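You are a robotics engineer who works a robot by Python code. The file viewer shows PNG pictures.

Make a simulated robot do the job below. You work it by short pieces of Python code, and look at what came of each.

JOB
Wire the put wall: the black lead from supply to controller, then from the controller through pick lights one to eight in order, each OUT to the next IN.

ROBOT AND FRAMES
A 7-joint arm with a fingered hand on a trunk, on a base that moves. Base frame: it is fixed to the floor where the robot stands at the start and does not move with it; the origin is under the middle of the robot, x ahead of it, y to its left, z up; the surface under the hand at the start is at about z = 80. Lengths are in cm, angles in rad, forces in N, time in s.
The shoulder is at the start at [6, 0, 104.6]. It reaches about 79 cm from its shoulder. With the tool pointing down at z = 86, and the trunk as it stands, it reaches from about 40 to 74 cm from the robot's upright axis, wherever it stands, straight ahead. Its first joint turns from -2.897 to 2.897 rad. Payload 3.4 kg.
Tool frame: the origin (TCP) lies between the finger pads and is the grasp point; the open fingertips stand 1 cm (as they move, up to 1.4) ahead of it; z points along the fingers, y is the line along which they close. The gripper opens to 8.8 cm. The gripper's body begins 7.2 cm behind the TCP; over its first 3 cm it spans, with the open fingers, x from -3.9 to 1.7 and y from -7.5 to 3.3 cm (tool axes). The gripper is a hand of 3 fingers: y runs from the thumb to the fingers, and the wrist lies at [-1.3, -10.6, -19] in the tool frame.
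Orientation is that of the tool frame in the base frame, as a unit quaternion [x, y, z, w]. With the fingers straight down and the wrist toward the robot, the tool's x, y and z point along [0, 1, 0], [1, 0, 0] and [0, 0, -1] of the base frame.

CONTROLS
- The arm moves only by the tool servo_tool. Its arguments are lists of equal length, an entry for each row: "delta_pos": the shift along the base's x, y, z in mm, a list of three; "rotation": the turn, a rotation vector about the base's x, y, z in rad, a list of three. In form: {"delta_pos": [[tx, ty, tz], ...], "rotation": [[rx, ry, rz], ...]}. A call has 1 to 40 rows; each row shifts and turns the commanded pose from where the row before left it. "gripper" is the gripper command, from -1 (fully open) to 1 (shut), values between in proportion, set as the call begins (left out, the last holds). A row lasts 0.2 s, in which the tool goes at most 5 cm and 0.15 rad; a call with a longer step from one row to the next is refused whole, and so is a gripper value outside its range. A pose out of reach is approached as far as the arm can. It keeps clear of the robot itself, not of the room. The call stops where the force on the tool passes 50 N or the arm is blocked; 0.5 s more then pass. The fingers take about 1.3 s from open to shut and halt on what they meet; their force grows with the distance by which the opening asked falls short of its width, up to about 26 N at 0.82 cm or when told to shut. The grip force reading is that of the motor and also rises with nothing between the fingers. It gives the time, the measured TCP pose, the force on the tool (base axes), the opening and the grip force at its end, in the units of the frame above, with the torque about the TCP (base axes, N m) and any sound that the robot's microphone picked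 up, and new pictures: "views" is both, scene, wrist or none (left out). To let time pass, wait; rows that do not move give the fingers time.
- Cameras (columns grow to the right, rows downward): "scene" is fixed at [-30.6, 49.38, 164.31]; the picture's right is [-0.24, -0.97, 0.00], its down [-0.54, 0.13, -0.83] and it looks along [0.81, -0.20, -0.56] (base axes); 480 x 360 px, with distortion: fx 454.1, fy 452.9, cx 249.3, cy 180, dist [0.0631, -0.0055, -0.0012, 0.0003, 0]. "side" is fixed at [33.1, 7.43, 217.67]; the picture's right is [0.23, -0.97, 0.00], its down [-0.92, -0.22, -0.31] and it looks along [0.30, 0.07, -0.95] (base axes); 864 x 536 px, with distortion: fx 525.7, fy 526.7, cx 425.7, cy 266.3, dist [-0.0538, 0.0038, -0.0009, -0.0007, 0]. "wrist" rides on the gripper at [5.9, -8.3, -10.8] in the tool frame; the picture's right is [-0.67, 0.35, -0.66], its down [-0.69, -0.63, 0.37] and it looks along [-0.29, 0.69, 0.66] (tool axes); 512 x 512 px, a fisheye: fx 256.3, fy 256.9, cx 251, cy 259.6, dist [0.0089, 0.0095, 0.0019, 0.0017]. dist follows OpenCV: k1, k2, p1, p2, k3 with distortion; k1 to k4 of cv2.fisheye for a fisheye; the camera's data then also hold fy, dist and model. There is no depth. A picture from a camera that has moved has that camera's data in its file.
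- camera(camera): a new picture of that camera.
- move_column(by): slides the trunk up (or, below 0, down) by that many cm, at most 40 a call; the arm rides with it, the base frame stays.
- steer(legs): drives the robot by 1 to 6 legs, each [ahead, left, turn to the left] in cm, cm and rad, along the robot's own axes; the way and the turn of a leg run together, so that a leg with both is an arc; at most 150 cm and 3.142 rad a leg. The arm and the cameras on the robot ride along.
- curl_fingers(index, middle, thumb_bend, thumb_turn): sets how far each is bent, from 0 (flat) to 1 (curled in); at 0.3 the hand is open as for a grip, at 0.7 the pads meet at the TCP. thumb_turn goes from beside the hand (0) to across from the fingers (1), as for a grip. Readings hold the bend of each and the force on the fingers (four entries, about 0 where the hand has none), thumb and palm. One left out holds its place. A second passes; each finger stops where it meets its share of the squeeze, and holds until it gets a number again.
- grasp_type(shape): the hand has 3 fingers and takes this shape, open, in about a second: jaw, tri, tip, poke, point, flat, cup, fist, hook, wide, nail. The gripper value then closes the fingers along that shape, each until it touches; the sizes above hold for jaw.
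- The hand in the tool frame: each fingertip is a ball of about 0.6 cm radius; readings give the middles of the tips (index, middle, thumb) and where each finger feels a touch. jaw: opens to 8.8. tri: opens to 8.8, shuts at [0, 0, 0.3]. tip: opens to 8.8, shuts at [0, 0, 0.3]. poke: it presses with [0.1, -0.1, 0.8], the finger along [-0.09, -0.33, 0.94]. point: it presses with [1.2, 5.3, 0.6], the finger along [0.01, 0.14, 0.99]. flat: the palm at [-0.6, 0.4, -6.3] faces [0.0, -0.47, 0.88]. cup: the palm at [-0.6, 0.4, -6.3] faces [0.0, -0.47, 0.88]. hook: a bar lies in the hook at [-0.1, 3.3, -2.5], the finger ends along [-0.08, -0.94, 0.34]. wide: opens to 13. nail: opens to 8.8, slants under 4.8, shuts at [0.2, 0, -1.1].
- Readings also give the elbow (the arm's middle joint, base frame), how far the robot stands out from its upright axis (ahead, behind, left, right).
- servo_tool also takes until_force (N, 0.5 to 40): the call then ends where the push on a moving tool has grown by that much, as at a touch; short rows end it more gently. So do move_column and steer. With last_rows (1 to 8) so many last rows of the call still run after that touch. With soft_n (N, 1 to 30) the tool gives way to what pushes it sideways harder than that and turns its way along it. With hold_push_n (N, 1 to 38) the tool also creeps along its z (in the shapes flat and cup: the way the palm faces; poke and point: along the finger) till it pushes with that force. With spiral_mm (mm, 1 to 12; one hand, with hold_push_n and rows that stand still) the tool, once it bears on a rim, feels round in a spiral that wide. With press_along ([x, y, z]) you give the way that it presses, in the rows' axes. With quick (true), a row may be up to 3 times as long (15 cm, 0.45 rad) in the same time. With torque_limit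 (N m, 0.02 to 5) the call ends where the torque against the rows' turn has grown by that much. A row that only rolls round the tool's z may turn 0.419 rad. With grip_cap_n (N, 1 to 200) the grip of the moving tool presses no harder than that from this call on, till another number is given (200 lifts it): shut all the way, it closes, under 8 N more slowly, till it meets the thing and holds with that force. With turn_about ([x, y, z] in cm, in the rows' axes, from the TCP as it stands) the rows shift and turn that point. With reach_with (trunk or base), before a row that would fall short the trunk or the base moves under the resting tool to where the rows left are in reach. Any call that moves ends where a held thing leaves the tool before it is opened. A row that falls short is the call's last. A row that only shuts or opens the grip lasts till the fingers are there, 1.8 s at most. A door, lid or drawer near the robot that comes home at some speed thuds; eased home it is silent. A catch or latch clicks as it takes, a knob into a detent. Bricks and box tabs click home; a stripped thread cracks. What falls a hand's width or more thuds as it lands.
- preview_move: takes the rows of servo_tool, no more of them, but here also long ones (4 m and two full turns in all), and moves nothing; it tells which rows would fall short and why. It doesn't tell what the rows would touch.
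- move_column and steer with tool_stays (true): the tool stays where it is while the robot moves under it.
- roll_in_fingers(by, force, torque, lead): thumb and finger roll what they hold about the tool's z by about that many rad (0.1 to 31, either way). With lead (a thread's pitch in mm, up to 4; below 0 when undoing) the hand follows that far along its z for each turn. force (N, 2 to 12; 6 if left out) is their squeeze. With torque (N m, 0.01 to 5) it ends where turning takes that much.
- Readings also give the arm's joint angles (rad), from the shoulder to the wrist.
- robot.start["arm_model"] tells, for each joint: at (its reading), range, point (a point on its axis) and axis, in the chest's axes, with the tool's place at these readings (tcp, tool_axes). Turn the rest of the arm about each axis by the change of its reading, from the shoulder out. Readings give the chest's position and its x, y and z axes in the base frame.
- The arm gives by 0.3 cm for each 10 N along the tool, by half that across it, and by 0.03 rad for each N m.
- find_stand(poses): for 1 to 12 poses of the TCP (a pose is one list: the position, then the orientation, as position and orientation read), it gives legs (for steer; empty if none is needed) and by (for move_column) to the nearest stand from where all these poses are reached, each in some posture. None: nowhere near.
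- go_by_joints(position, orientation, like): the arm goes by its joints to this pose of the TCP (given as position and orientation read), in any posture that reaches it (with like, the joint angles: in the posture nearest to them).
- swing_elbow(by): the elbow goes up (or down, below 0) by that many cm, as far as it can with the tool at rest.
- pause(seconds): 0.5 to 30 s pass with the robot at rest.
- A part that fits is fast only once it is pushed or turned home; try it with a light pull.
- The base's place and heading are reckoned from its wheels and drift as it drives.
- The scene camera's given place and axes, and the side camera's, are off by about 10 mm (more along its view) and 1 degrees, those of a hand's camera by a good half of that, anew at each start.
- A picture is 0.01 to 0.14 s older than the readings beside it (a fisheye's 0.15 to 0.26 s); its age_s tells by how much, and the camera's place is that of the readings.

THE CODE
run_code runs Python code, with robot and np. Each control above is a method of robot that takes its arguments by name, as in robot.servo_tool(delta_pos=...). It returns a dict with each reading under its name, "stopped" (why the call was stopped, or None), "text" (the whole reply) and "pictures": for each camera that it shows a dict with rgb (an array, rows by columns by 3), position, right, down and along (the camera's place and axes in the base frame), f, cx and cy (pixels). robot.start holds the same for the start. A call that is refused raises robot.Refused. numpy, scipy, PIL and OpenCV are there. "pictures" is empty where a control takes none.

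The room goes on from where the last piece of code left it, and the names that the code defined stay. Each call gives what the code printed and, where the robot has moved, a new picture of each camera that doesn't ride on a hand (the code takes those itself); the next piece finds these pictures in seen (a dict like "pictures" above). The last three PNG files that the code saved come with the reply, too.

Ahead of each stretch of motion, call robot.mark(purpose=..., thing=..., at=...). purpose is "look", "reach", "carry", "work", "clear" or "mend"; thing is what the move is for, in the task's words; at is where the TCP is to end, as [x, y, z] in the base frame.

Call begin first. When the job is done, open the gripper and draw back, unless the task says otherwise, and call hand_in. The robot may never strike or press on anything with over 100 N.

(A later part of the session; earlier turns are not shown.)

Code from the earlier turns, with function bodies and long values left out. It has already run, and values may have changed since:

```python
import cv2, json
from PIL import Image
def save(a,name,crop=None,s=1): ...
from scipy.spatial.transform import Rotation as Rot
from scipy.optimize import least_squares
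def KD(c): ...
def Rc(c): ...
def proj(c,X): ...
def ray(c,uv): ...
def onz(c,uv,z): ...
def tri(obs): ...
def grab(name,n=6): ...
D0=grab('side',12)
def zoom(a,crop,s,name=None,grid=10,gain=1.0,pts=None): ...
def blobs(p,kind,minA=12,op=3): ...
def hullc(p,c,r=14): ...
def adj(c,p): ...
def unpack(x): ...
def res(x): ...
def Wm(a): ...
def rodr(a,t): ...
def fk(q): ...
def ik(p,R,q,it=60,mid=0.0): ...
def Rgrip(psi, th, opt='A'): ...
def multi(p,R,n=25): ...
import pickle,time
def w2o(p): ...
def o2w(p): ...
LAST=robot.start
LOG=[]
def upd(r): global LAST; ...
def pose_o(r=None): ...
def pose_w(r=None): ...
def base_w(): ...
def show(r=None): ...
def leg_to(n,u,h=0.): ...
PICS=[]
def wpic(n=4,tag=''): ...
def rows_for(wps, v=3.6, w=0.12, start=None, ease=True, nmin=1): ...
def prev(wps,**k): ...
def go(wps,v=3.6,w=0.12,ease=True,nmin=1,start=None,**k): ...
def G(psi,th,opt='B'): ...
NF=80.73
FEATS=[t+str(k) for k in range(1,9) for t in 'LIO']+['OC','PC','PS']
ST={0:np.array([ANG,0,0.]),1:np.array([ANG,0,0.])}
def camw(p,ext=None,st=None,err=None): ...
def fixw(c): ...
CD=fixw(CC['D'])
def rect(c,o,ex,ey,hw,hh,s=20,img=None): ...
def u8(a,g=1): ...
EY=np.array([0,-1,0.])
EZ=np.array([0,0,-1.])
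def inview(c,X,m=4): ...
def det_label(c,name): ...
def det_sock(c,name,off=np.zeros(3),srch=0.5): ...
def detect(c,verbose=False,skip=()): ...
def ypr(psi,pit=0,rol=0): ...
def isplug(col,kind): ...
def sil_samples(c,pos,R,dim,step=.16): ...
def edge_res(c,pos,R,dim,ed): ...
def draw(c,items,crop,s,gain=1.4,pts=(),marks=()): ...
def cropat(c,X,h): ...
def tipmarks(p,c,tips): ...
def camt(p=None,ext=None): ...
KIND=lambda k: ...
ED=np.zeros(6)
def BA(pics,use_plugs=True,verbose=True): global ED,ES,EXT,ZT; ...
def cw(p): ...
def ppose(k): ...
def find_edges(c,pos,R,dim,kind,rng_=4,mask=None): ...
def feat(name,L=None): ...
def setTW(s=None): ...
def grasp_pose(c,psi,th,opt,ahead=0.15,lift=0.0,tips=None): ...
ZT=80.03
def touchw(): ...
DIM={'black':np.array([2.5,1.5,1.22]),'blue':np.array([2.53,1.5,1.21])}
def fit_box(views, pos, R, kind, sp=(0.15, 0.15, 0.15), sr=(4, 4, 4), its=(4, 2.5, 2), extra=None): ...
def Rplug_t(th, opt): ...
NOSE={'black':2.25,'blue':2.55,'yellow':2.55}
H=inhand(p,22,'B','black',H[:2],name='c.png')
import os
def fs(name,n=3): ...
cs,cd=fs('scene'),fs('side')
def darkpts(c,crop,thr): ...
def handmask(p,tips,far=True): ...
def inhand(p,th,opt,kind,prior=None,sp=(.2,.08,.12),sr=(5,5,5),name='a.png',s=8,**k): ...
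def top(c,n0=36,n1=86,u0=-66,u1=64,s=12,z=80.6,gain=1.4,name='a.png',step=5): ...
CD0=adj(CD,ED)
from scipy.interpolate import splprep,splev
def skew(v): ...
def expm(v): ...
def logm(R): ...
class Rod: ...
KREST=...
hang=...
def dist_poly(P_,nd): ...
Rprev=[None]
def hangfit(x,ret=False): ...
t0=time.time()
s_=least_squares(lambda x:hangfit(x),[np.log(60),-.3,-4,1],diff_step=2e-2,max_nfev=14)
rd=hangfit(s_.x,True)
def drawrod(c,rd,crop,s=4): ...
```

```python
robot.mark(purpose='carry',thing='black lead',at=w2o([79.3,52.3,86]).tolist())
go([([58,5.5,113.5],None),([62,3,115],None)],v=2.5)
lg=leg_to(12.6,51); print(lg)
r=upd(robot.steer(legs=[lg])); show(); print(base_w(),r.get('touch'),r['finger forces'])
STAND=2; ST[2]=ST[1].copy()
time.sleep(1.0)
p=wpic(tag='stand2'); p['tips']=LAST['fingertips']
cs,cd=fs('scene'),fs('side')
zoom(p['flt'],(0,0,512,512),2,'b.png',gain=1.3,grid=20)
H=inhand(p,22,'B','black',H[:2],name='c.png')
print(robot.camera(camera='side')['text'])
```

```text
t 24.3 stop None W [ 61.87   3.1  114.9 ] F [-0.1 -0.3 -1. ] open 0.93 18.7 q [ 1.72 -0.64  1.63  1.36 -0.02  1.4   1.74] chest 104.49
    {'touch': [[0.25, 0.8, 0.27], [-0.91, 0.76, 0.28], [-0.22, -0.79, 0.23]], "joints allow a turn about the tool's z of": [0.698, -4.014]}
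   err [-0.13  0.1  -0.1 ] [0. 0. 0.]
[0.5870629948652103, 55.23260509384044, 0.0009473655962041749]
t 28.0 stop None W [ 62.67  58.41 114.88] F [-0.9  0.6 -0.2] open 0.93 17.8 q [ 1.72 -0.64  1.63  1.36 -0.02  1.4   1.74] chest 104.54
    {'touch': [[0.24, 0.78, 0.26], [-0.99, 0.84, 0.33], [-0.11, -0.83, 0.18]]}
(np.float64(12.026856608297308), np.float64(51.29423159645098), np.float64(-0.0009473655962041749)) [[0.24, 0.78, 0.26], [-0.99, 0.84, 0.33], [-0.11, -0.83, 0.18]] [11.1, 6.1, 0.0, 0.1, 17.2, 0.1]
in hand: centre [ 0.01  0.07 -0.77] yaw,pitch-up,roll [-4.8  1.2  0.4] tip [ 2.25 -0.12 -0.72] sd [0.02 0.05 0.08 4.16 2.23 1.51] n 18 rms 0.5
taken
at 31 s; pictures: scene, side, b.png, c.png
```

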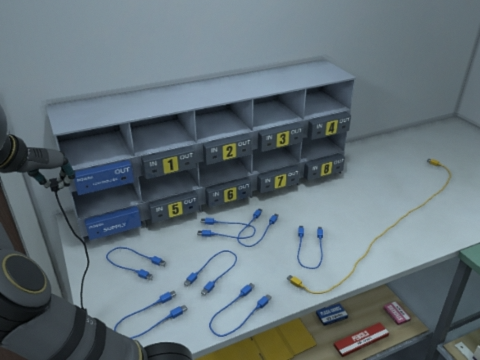

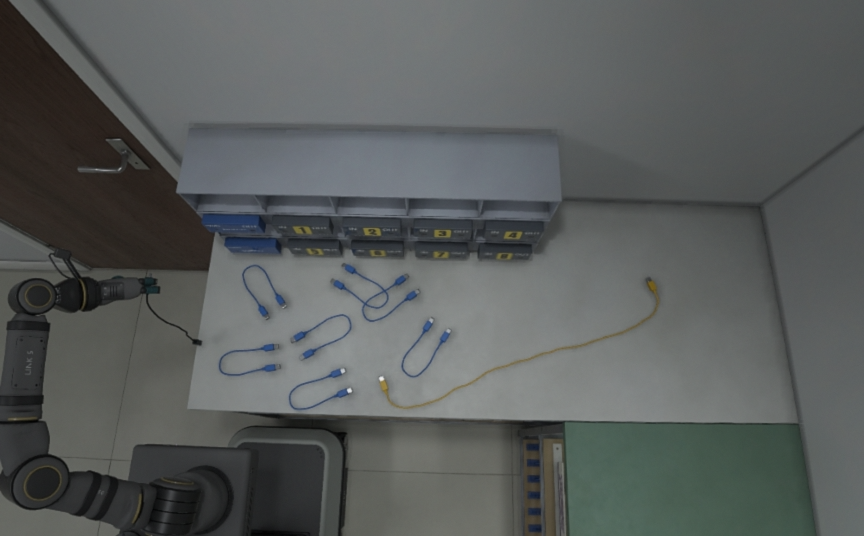

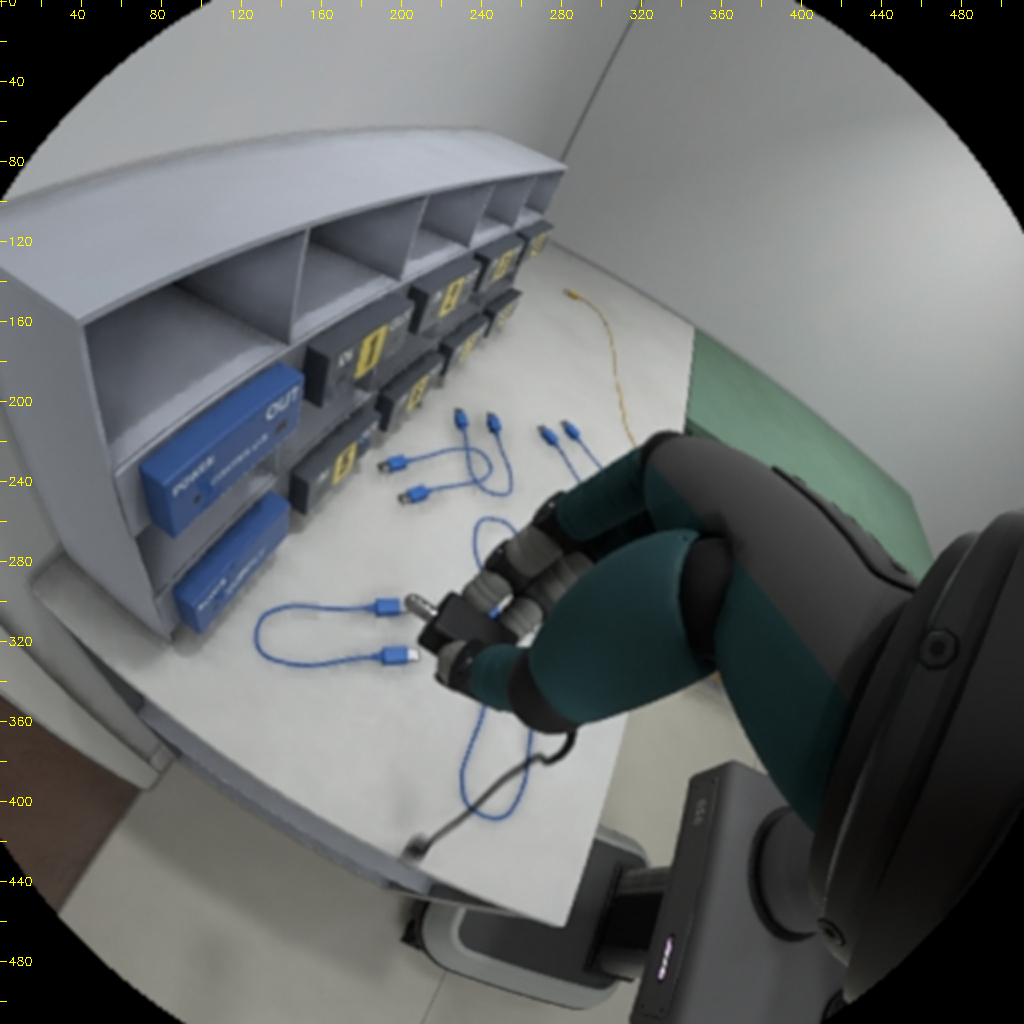

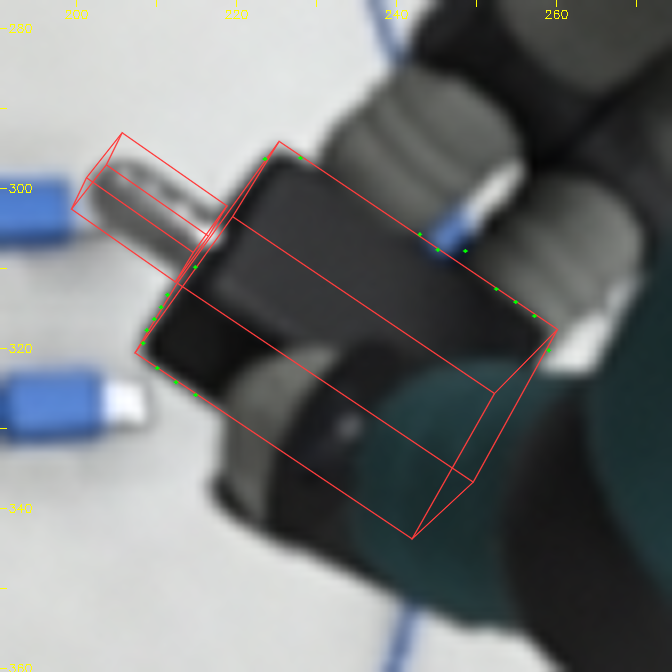

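```python
p=wpic(6,tag='stand2b'); p['tips']=LAST['fingertips']; cs,cd=fs('scene'),fs('side')
def register(pics,verbose=True,sst=(.01,1.5,1.5),its=2,skip=()):
    s_=pics[0]['stand']; st0=ST[s_].copy()
    for p in pics: p.setdefault('err',np.zeros(6)); p.setdefault('ed',{})
    for it in range(its):
        for p in pics:
            if not p.get('manual'): p['obs']=detect(cw(p),skip=skip)
        def f(x):
            r=[(x[:3]-st0)/sst]
            for i,p in enumerate(pics):
                e=x[3+6*i:9+6*i]; r+=[e[:3]/.06,e[3:]/.0025]; o=p['obs']
                if o: r.append((proj(camw(p,st=x[:3],err=e),[feat(k) for k in o])-np.array(list(o.values()))).ravel()/.3)
            return np.concatenate(r)
        s=least_squares(f,np.r_[ST[s_],np.concatenate([p['err'] for p in pics])],loss='soft_l1',f_scale=1.5,x_scale='jac')
        ST[s_]=s.x[:3]
        for i,p in enumerate(pics): p['err']=s.x[3+6*i:9+6*i]
    if s_==STAND: setTW()
    if verbose:
        print('stand',s_,ST[s_],'change',ST[s_]-st0,'cost',round(s.cost,1))
        for p in pics: print('  ',p['tag'],p['err'],{k:round(float(np.linalg.norm(proj(cw(p),feat(k))[0]-v)),1) for k,v in p['obs'].items()})
def wallview(p,u=35,hw=26,name=None,s=24,gain=1.8,z=93,hh=12):
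    im,X,Y,uv=rect(cw(p),[NF,u,z],EY,EZ,hw,hh,s); im=u8(im,gain)
    for k in FEATS:
        F=feat(k); x=(u-F[1]+hw)*s-.5; y=(z-F[2]+hh)*s-.5; w,h={'L':(2,2.3),'I':(.62,.42),'O':(.62,.42),'P':(.3,.3)}[k[0]]
        cv2.rectangle(im,(int(round(x-w*s)),int(round(y-h*s))),(int(round(x+w*s)),int(round(y+h*s))),(255,0,0),1)
    if name: Image.fromarray(im).save(name)
    return im
p['err']=np.zeros(6); detect(cw(p),True); wallview(p,name='a.png')
a=zoom(cs['flt'],(20,160,140,350),4,gain=1.3); b=zoom(cd['flt'],(120,230,240,420),4,gain=1.5); c_=zoom(p['flt'],(180,280,300,470),4,gain=1.3)
Image.fromarray(np.hstack([a,b,c_])).save('b.png')
```

```text
L1 [ 0.   -0.58 -0.06] 20.2 (np.float64(4.5625), np.float64(4.9375))
L2 [ 0.   -1.03 -0.27] 24.7 (np.float64(5.4375), np.float64(5.25))
L3 [ 0.   -1.79 -0.43] 27.7 (np.float64(6.5625), np.float64(5.375))
L5 [ 0.   -0.53 -0.14] 22.2 (np.float64(4.875), np.float64(5.375))
L6 [ 0.   -1.05 -0.5 ] 26.0 (np.float64(5.5), np.float64(5.875))
L7 [ 0.   -1.68 -0.79] 24.2 (np.float64(6.4375), np.float64(5.3125))
   OC [ 0.   -0.44  0.05] [0.34 0.04 1.42] True
   PC [ 0.   -0.41  0.2 ] [0.29 0.02 0.53] True
at 31 s; pictures: a.png, b.png
```

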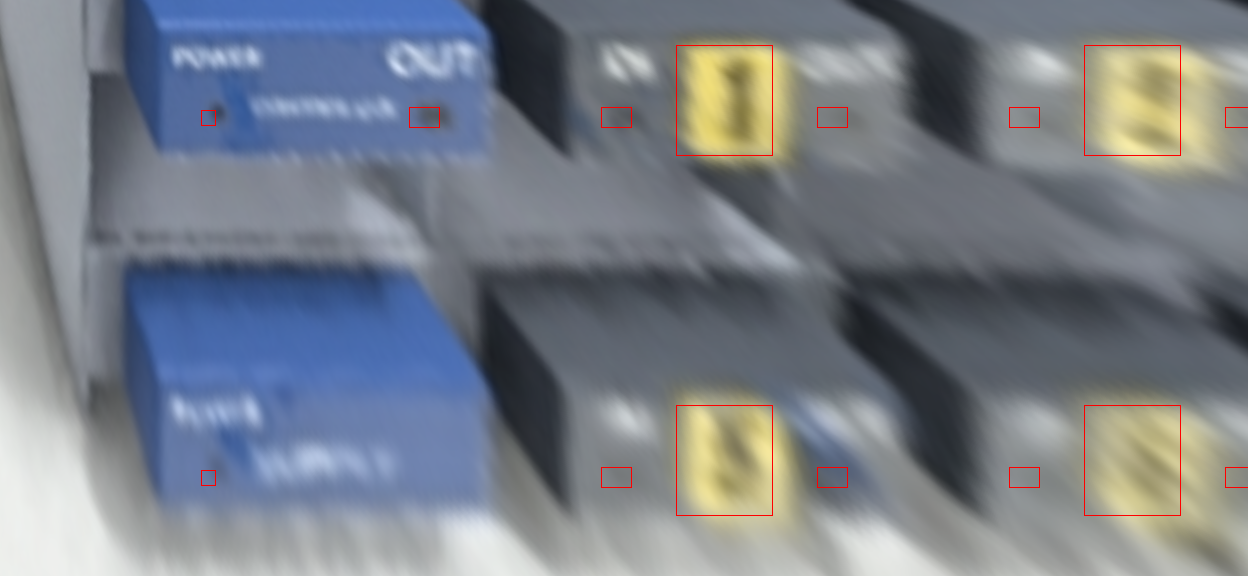

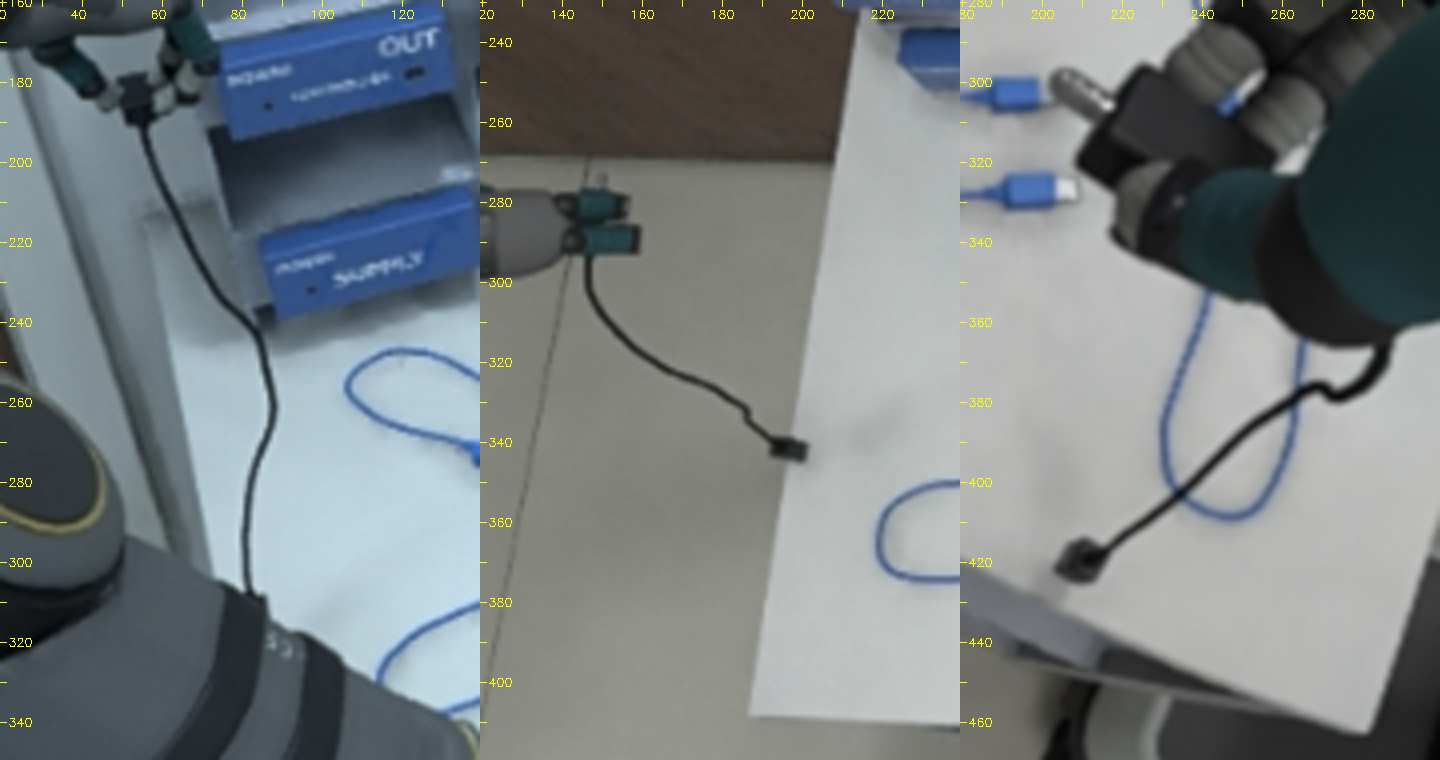

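```python
def detect(c,verbose=False,skip=()):
    out={}; offs={}
    for k in range(1,9):
        nm='L%d'%k
        if nm in skip or not inview(c,feat(nm))[0]: continue
        d_=feat(nm)-c['position']; D=np.linalg.norm(d_); ppc=c['f']/D*abs(d_[0])/D
        if ppc<1.0: continue
        d=det_label(c,nm)
        if d is None: continue
        A0=17.0+8.0/ppc; ok=abs(d[1]-A0)<.8+3.2/ppc
        if verbose: print(nm,(d[0]-feat(nm)).round(2),round(d[1],1),round(A0,1),round(ppc,1),ok)
        if ok: out[nm]=proj(c,d[0])[0]; offs[str(k)]=d[0]-feat(nm)
    for nm in FEATS:
        if nm[0]=='L' or nm in skip: continue
        if nm[1] in offs: off=offs[nm[1]]
        elif offs: off=offs[min(offs,key=lambda k:np.linalg.norm(feat('L'+k)-feat(nm)))]
        else: off=np.zeros(3)
        X=feat(nm); d_=X-c['position']; D=np.linalg.norm(d_)
        if c['f']/D*abs(d_[0])/D<2.4: continue
        d=det_sock(c,nm,off)
        if d is None: continue
        ok=d[1]>0.12 and d[2]<0.45*d[1] and np.abs(d[0]-X-off).max()<.5 and (0.6<d[3]<1.7 if nm[0]!='P' else .12<d[3]<.8)
        if verbose: print('  ',nm,(d[0]-X).round(2),np.round(d[1:],2),ok)
        if ok: out[nm]=proj(c,d[0])[0]
    return out
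register([p]); show(); print(base_w())
c=cw(p); Xf,e=tri([(cd,(196.7,341.6)),(c,(209.5,419.5))]); print(Xf,e)
held=pose_w()[0]+pose_w()[1]@H[0]; Rh=pose_w()[1]@H[1]; print(held)
oS=np.array([(56,192),(60,204),(66,218),(73,231),(80,238),(85,245),(87.5,260),(84,273),(81.3,288),(81.3,303)])
oD=np.array([(146.5,297),(149,308),(158,317.5),(168,323),(177,326.5),(185.5,332),(189,337)])
oW=np.array([(285,367),(281,375),(274,378.5),(268,376.3),(255,383),(240,398),(225,411)])
def hangfit(x,ret=False):
    rd=Rod(KREST,172,172,EI=np.exp(x[0]),GJ=np.exp(x[1]),rho=np.exp(x[2]),al=x[3],nose='black'); rd.zt=0
    rd.R=Rprev[0]; rd.step(held,Rh,its=150,outer=2); Rprev[0]=rd.R
    r=np.r_[dist_poly(oS,proj(cs,rd.nd))/1.5,dist_poly(oD,proj(cd,rd.nd))/1.5,dist_poly(oW,proj(c,rd.nd))/3,(rd.nd[-1]-Xf)/.3,(x[1]+.3)/.7,(x[2]+4)/1,(x[3]-1)/.3]
    return rd if ret else r
s_=least_squares(lambda x:hangfit(x),[np.log(30),-.3,-4,1],diff_step=2e-2,max_nfev=20)
print(np.exp(s_.x[:3]),s_.x[3],s_.fun.round(1)); rd=hangfit(s_.x,True); print(rd.free())
Image.fromarray(np.hstack([drawrod(cs,rd,(30,170,130,330),5),drawrod(cd,rd,(130,240,230,400),5),drawrod(c,rd,(195,300,295,460),5)])).save('a.png')
```

```text
stand 2 [0.2   0.144 0.844] change [-0.007 -0.225 -0.025] cost 0.8
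   stand2b [ 0.    -0.    -0.005 -0.001  0.     0.   ] {'L1': 0.1, 'L2': 0.1, 'L5': 0.2, 'OC': 0.1, 'PC': 0.1}
t 28.0 stop None W [ 62.51  58.8  114.88] F [-0.9  0.6 -0.2] open 0.93 17.8 q [ 1.72 -0.64  1.63  1.36 -0.02  1.4   1.74] chest 104.54
    {'touch': [[0.24, 0.78, 0.26], [-0.99, 0.84, 0.33], [-0.11, -0.83, 0.18]]}
(np.float64(11.912543578381912), np.float64(51.35263714217331), np.float64(0.00567128926280161))
[55.691 59.968 83.634] [0.012300398154967461, 0.01837978409701643]
[ 62.506  58.873 114.112]
[22.781  0.905  0.007] 0.940239073704634 [ 1.1  1.4  1.6  0.8  1.3  1.3  0.1  0.6  0.9  0.5  0.3  1.5  1.3  0.2  1.2  1.5  1.1  3.9  2.7  0.7  1.3  2.   0.7  0.6  2.6  0.3  1.1  0.3 -0.9 -0.2]
(array([56.472, 60.072, 83.965]), array([ 67.453, -87.184, -81.823]))
at 31 s; pictures: a.png
```

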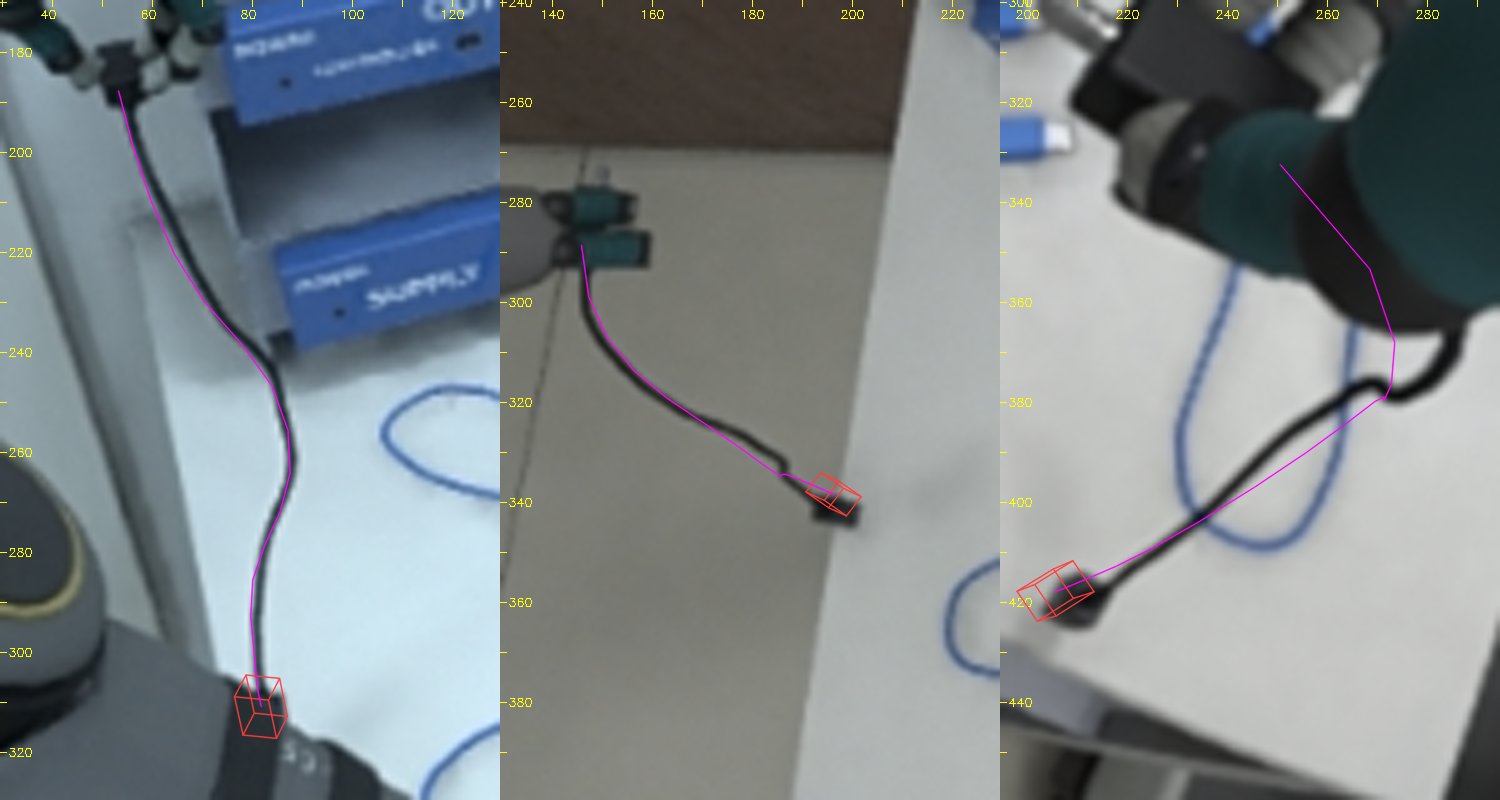

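```python
BOOT=1.1
class Rod2(Rod):
    def __init__(s,pts,psi0,psi1,N=12,nose='blue',**k):
        pts=np.array(pts,float)[:,:2].copy()
        pts[0]-=BOOT*np.array([np.cos(np.radians(psi0)),np.sin(np.radians(psi0))]); pts[-1]-=BOOT*np.array([np.cos(np.radians(psi1)),np.sin(np.radians(psi1))])
        Rod.__init__(s,pts,psi0,psi1,N=N,nose=nose,**k)
        s.l[-1]=1.3+BOOT; s.cl[s.ci==N,0]+=BOOT
    def step(s,c,Rp,its=40,outer=2): return Rod.step(s,np.array(c,float)-BOOT*Rp[:,0],Rp,its,outer)
    def clone(s):
        import copy; return copy.deepcopy(s)
rd=Rod2(KREST,172,172,nose='black'); rd.zt=0; rd.R=ypr(np.radians(-175))@rd.R; rd.step(held,Rh,its=200); Rprev[0]=rd.R
def hangfit(x,ret=False):
    rd=Rod2(KREST,172,172,EI=np.exp(x[0]),GJ=np.exp(x[1]),rho=np.exp(x[2]),al=x[3],nose='black'); rd.zt=0
    rd.R=Rprev[0]; rd.step(held,Rh,its=150,outer=2); Rprev[0]=rd.R
    r=np.r_[dist_poly(oS,proj(cs,rd.nd))/1.5,dist_poly(oD,proj(cd,rd.nd))/1.5,dist_poly(oW,proj(c,rd.nd))/3,(rd.nd[-1]-Xf)/.3,(x[1]+.3)/.7,(x[2]+4)/1,(x[3]-1)/.3]
    return rd if ret else r
s_=least_squares(lambda x:hangfit(x),[np.log(22),-.1,-4.5,.95],diff_step=2e-2,max_nfev=20)
print(np.exp(s_.x[:3]),s_.x[3],s_.fun.round(1)); RDK=hangfit(s_.x,True); print(RDK.free())
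RP=dict(EI=np.exp(s_.x[0]),GJ=np.exp(s_.x[1]),rho=np.exp(s_.x[2]),al=s_.x[3])
t0=time.time()
for mu in (.5,.9):
  for way in ([(held,0),((68,54,112.5),0),((70,53,100),0),((73,52.3,88),0),((79.4,52.3,85.1),0)],):
    rd=RDK.clone(); rd.zt=ZT; rd.mu=mu; rd.path(way,ds=1); print(time.time()-t0)
```

```text
[17.804  1.021  0.007] 0.9634103305322359 [ 1.5  1.7  1.9  1.   1.8  2.1  1.4  0.6  1.3  0.5  0.8  0.1  0.2  0.7  1.7  1.8  0.2  1.5  0.1  0.7  1.8  2.3  1.1  0.1  1.1 -0.1  2.5  0.5 -0.9 -0.1]
(array([56.026, 59.932, 84.391]), array([ 74.638, -88.643, -81.891]))
  held [ 68.   54.  112.5] 0 free [61.4 54.5 82.8] ypr [ 79. -89. -82.] N 0.0
  held [ 70.  53. 100.] 0 free [60.3 54.6 82. ] ypr [ -0. -58. -68.] N 0.93
  held [73.  52.3 88. ] 0 free [60.9 52.7 80.7] ypr [80. -1. -1.] N 1.13
  held [79.4 52.3 85.1] 0 free [61.2 53.3 80.7] ypr [107.   0.  -0.] N 1.03
3.3291287422180176
  held [ 68.   54.  112.5] 0 free [61.4 54.5 82.8] ypr [ 79. -89. -82.] N 0.0
  held [ 70.  53. 100.] 0 free [60.3 54.6 82. ] ypr [ -0. -58. -68.] N 0.93
  held [73.  52.3 88. ] 0 free [60.6 53.  81.1] ypr [ 66. -24.  -1.] N 1.14
  held [79.4 52.3 85.1] 0 free [61.2 53.  80.7] ypr [99. -0. -0.] N 1.03
6.725459814071655
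at 31 s; pictures: none, as the robot has not moved
```

```python
def tool_for(tip,Hh,kind,Rp=np.eye(3)):
    R=Rp@Hh[1].T; return np.array(tip,float)-R@(Hh[0]+Hh[1][:,0]*NOSE[kind]),R
PS=feat('PS'); print(PS,LAST['fingertips'])
tp,tR=tool_for(PS-[1.5,0,0],H,'black'); print(tp)
path=[([68.5,54.5,113.3],None),([70.5,53.5,100.8],tR)]
prev(path+[([73.5,52.5,89],None),(tp,None),(tp+[2.6,0,0],None)])
go(path,v=2.2)
p=wpic(tag='k mid'); p['tips']=LAST['fingertips']; cs,cd=fs('scene'),fs('side')
register([PICS[-2],p]); H=inhand(p,22,'B','black',H[:2],name=None)
wallview(p,name='a.png',u=42,hw=18,s=36)
c=cw(p); held=pose_w()[0]+pose_w()[1]@H[0]; Rh=pose_w()[1]@H[1]
rd=RDK.clone(); rd.zt=ZT; rd.path([((62.5,58.9,114.1),0),((68.5,54.5,112.5),0),(held,0)])
Image.fromarray(np.hstack([drawrod(cs,rd,(50,170,150,330),5),drawrod(cd,rd,(170,220,270,380),5),drawrod(c,rd,(180,320,280,480),5)])).save('b.png')
zoom(p['flt'],(0,0,512,512),2,'c.png',gain=1.3,grid=20)
```

```text
[80.73  52.32  85.091] [[0.31, 1.11, 0.25], [-1.04, 0.88, 0.33], [-0.15, -1.3, 0.21]]
[76.996 52.256 85.86 ]
14 rows: every row is in reach
fingertips at the last pose, as now bent (base frame): [[68.4, 66.9, 85.8], [67.2, 66.8, 85.3], [67.4, 69.0, 85.7]]
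t 34.1 stop None W [ 70.48  53.34 101.05] F [-0.6 -1.2  0. ] open 0.94 18.2 q [ 2.07 -0.85  1.89  1.47  0.15  0.97  1.66] chest 104.75
    {'touch': [[0.55, 0.86, 0.27], [-1.0, 0.87, 0.32], [-0.03, -0.83, 0.16]], "joints allow a turn about the tool's z of": [1.222, -1.222]}
   err [-0.02 -0.16  0.25] [-0.34 -0.19 -0.07]
stand 2 [0.2   0.078 0.91 ] change [-0.001 -0.066  0.067] cost 5.0
   stand2b [-0.002  0.01  -0.004 -0.     0.    -0.   ] {'L1': 0.1, 'L2': 0.0, 'L5': 0.2, 'OC': 0.1, 'PC': 0.1}
   k mid [ 0.002 -0.01  -0.128  0.     0.002  0.   ] {'L1': 0.5, 'L5': 0.5, 'OC': 0.1, 'PC': 0.1, 'PS': 0.2}
in hand: centre [ 0.08  0.08 -0.72] yaw,pitch-up,roll [-3.3 -0.2  0.2] tip [ 2.32 -0.05 -0.73] sd [0.02 0.05 0.08 4.08 2.29 1.58] n 18 rms 0.45
  held [ 68.5  54.5 112.5] 0 free [61.9 55.  82.8] ypr [ 79. -89. -82.] N 0.0
  held [ 70.546  53.396 100.329] 0 free [60.9 55.  82.1] ypr [  3. -59. -67.] N 0.92
at 34 s; pictures: scene, side, a.png, b.png, c.png
```

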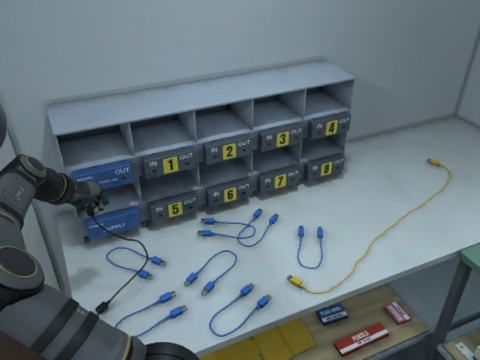

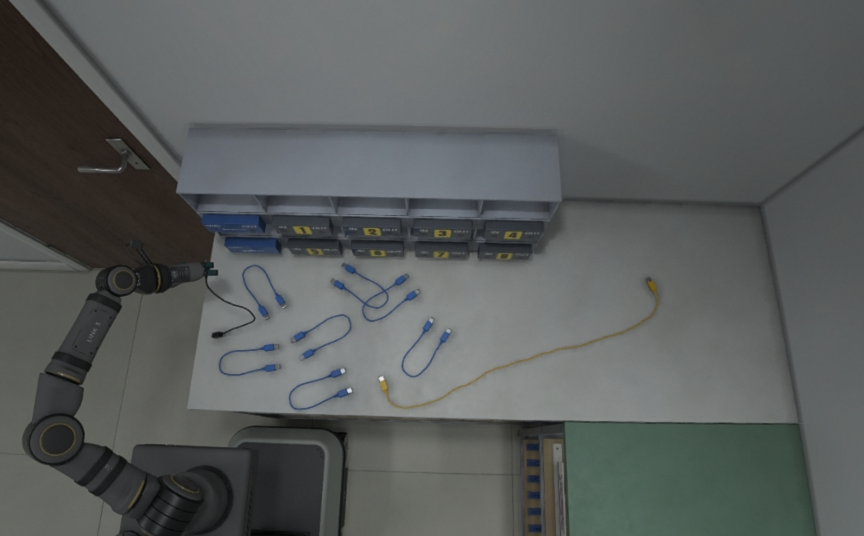

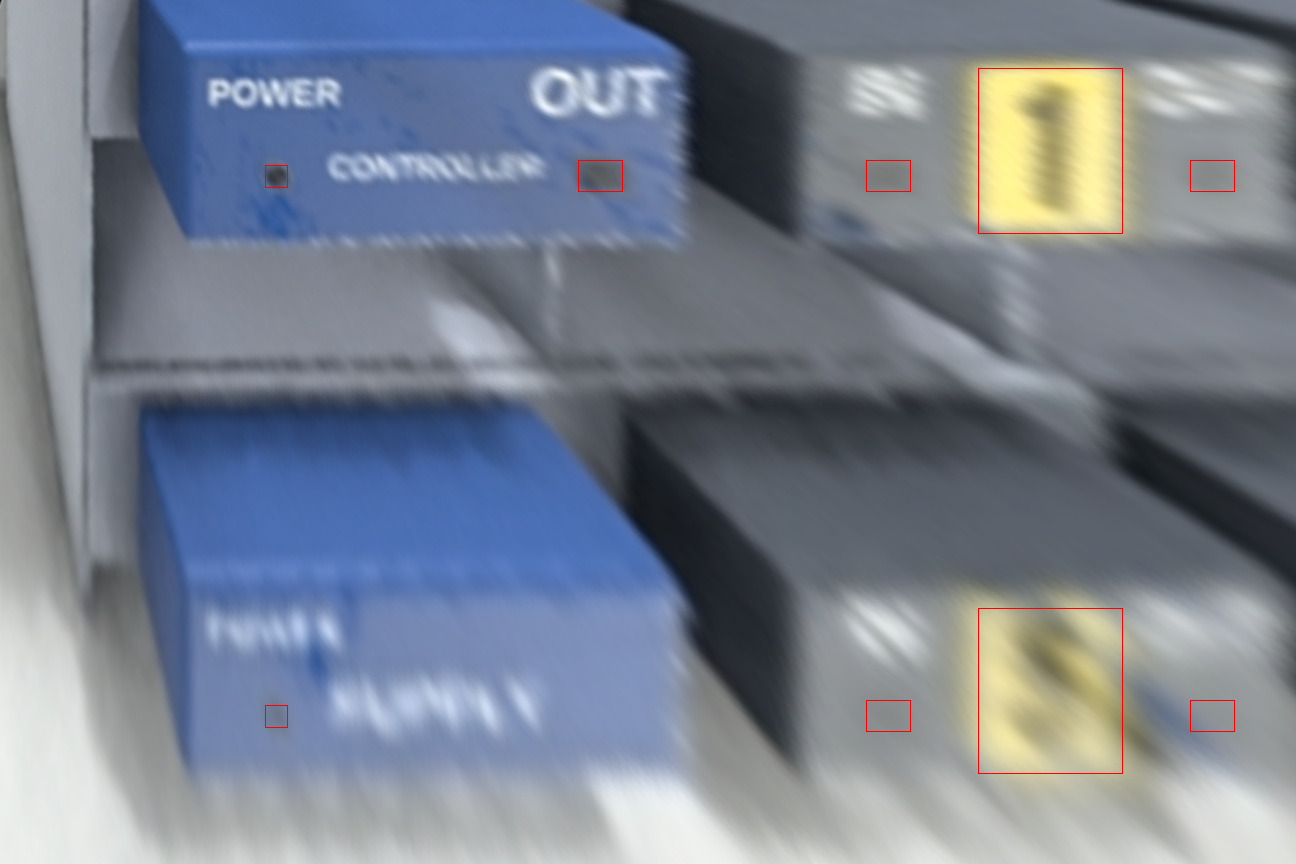

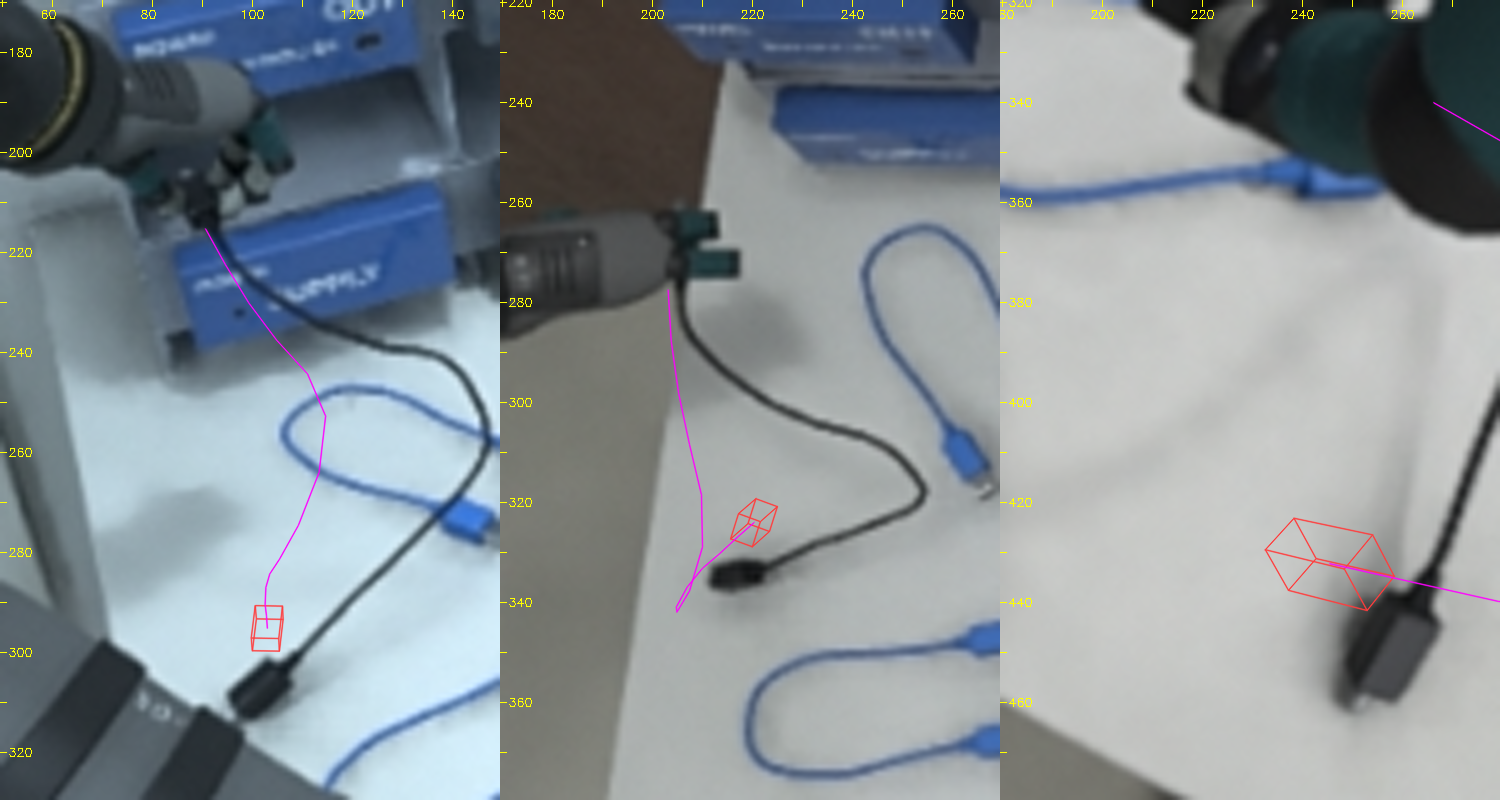

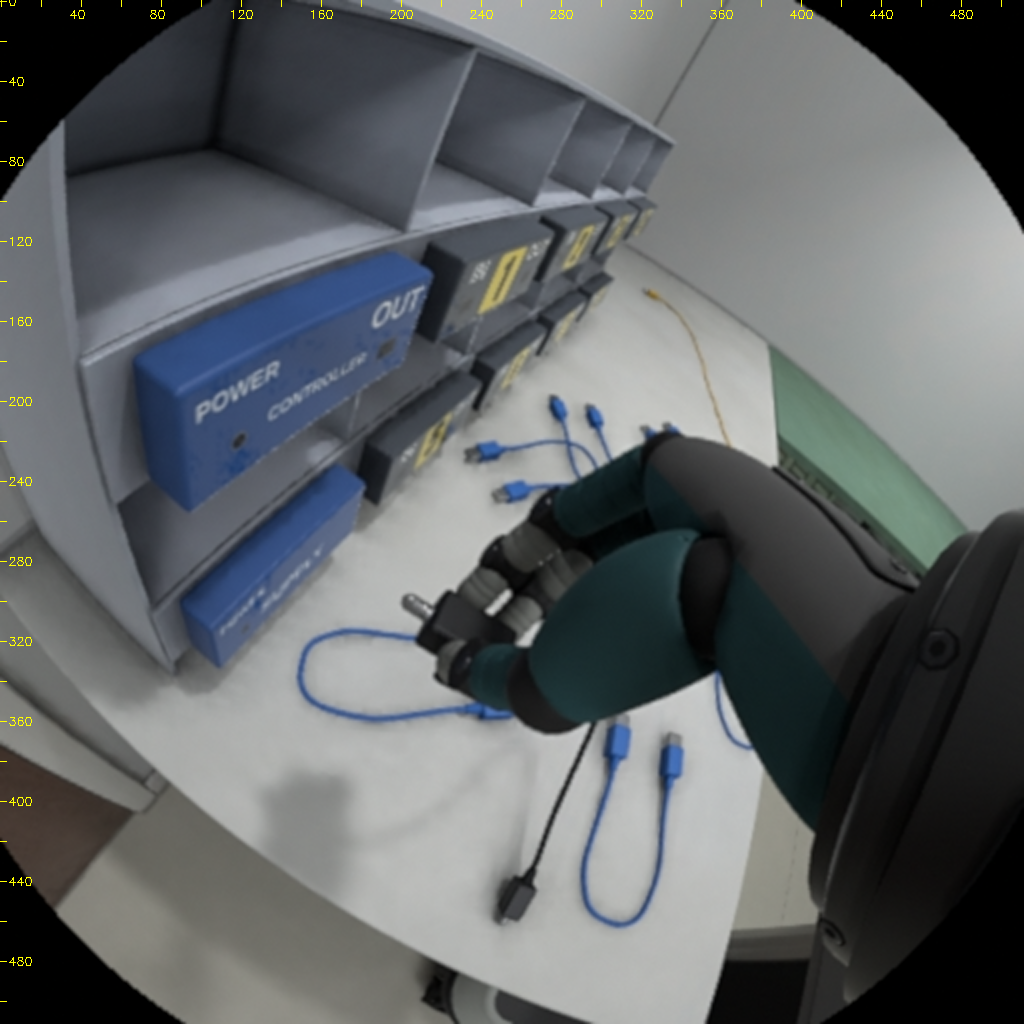

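```python
X0,e=tri([(cs,(101,307)),(cd,(217,334.5)),(c,(257.5,448.5))]); print(X0,e)
a,b,eds,x,sd,rms=fit_box([(c,None),(cs,None),(cd,None)],X0,ypr(np.radians(105),np.radians(-35)),'black',sp=(.3,.3,.3),sr=(20,20,20),its=(3,3,2,2))
def eul(R): e=Rot.from_matrix(R).as_euler('ZYX',degrees=True); return np.array([e[0],-e[1],e[2]])
print(a,eul(b),sd,rms); MID_K=(held,a,b)
Image.fromarray(np.hstack([draw(q,[(a,b,DIM['black'])],cropat(q,a,h),int(250/h),pts=e_[1]) for q,h,e_ in zip((c,cs,cd),(25,12,12),eds)][1:]+[cv2.resize(draw(c,[(a,b,DIM['black'])],cropat(c,a,24),10,pts=eds[0][1]),(480,480))])).save('b.png')
tp,tR=tool_for(PS-[1.2,0,0],H,'black')
go([([73.3,52.5,89],tR),(tp-[1,0,0],None),(tp,None)],v=2.2)
p=wpic(tag='k pre S'); p['tips']=LAST['fingertips']; cs,cd=fs('scene'),fs('side')
register([q for q in PICS if q['stand']==2][1:]); H=inhand(p,22,'B','black',H[:2],name=None)
def tipview(p,Hh,kind,sock,name='a.png',h=60,s=8):
    c=cw(p); ct=camt(p); Rt=Rc(c)@Rc(ct).T; pt=c['position']-Rt@ct['position']
    a=pt+Rt@Hh[0]; b=Rt@Hh[1]; tip=a+b[:,0]*NOSE[kind]; S=feat(sock)
    print('tip - socket',(tip-S).round(2),'plug ypr',eul(b).round(1),'| tool seen - read',(pt-pose_w()[0]).round(2))
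    nz=[.5,.5] if kind=='black' else [1.17,.8]
    it=[(a,b,DIM[kind]),(a+b[:,0]*(1.3+NOSE[kind])/2,b,[NOSE[kind]-1.3]+nz),(S,np.eye(3),[0,nz[0]+.08,nz[1]+.06])]
    cr=cropat(c,(tip+S)/2,h); im=np.hstack([draw(c,it,cr,s,gain=1.5),zoom(c['flt'],cr,s,gain=1.7)])
    if name: Image.fromarray(im).save(name)
    return tip-S,b,pt,Rt
tv=tipview(p,H,'black','PS',h=48)
wallview(p,name='c.png',u=42,hw=18,s=36);
```

```text
[58.223 56.005 81.194] [0.4501059206861782, 0.511138944885252, 0.39604992558020613]
[58.18  55.974 81.125] [ 96.207 -28.611 -13.883] [0.028 0.016 0.027 2.77  2.231 1.306] 0.7124239093060943
t 37.0 stop None W [77.1  52.33 85.68] F [ 0.1  0.5 -0.6] open 0.94 18.5 q [ 2.38 -1.24  2.1   1.19  0.32  0.82  1.79] chest 104.38
    {'touch': [[0.57, 0.8, 0.34], [-0.96, 0.78, 0.32], [0.0, -0.79, 0.2]], "joints allow a turn about the tool's z of": [0.698, -3.142]}
   err [-0.1   0.09 -0.13] [0.34 0.23 0.24]
stand 2 [0.199 0.074 0.914] change [-0.    -0.005  0.004] cost 5.0
   stand2b [-0.002  0.009 -0.004 -0.     0.    -0.   ] {'L1': 0.1, 'L2': 0.0, 'L5': 0.3, 'OC': 0.1, 'PC': 0.1}
   k mid [ 0.002 -0.009 -0.128  0.     0.002  0.   ] {'L1': 0.5, 'L5': 0.5, 'OC': 0.1, 'PC': 0.1, 'PS': 0.1}
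   k pre S [0. 0. 0. 0. 0. 0.] {}
in hand: centre [ 0.12  0.11 -0.67] yaw,pitch-up,roll [-4.5  1.7  0.5] tip [ 2.36 -0.07 -0.6 ] sd [0.02 0.05 0.08 4.3  2.13 1.48] n 17 rms 0.43
tip - socket [-1.33  0.25 -0.16] plug ypr [-1.   1.6  0.5] | tool seen - read [-0.06  0.17 -0.14]
at 37 s; pictures: scene, side, b.png, a.png, c.png
```

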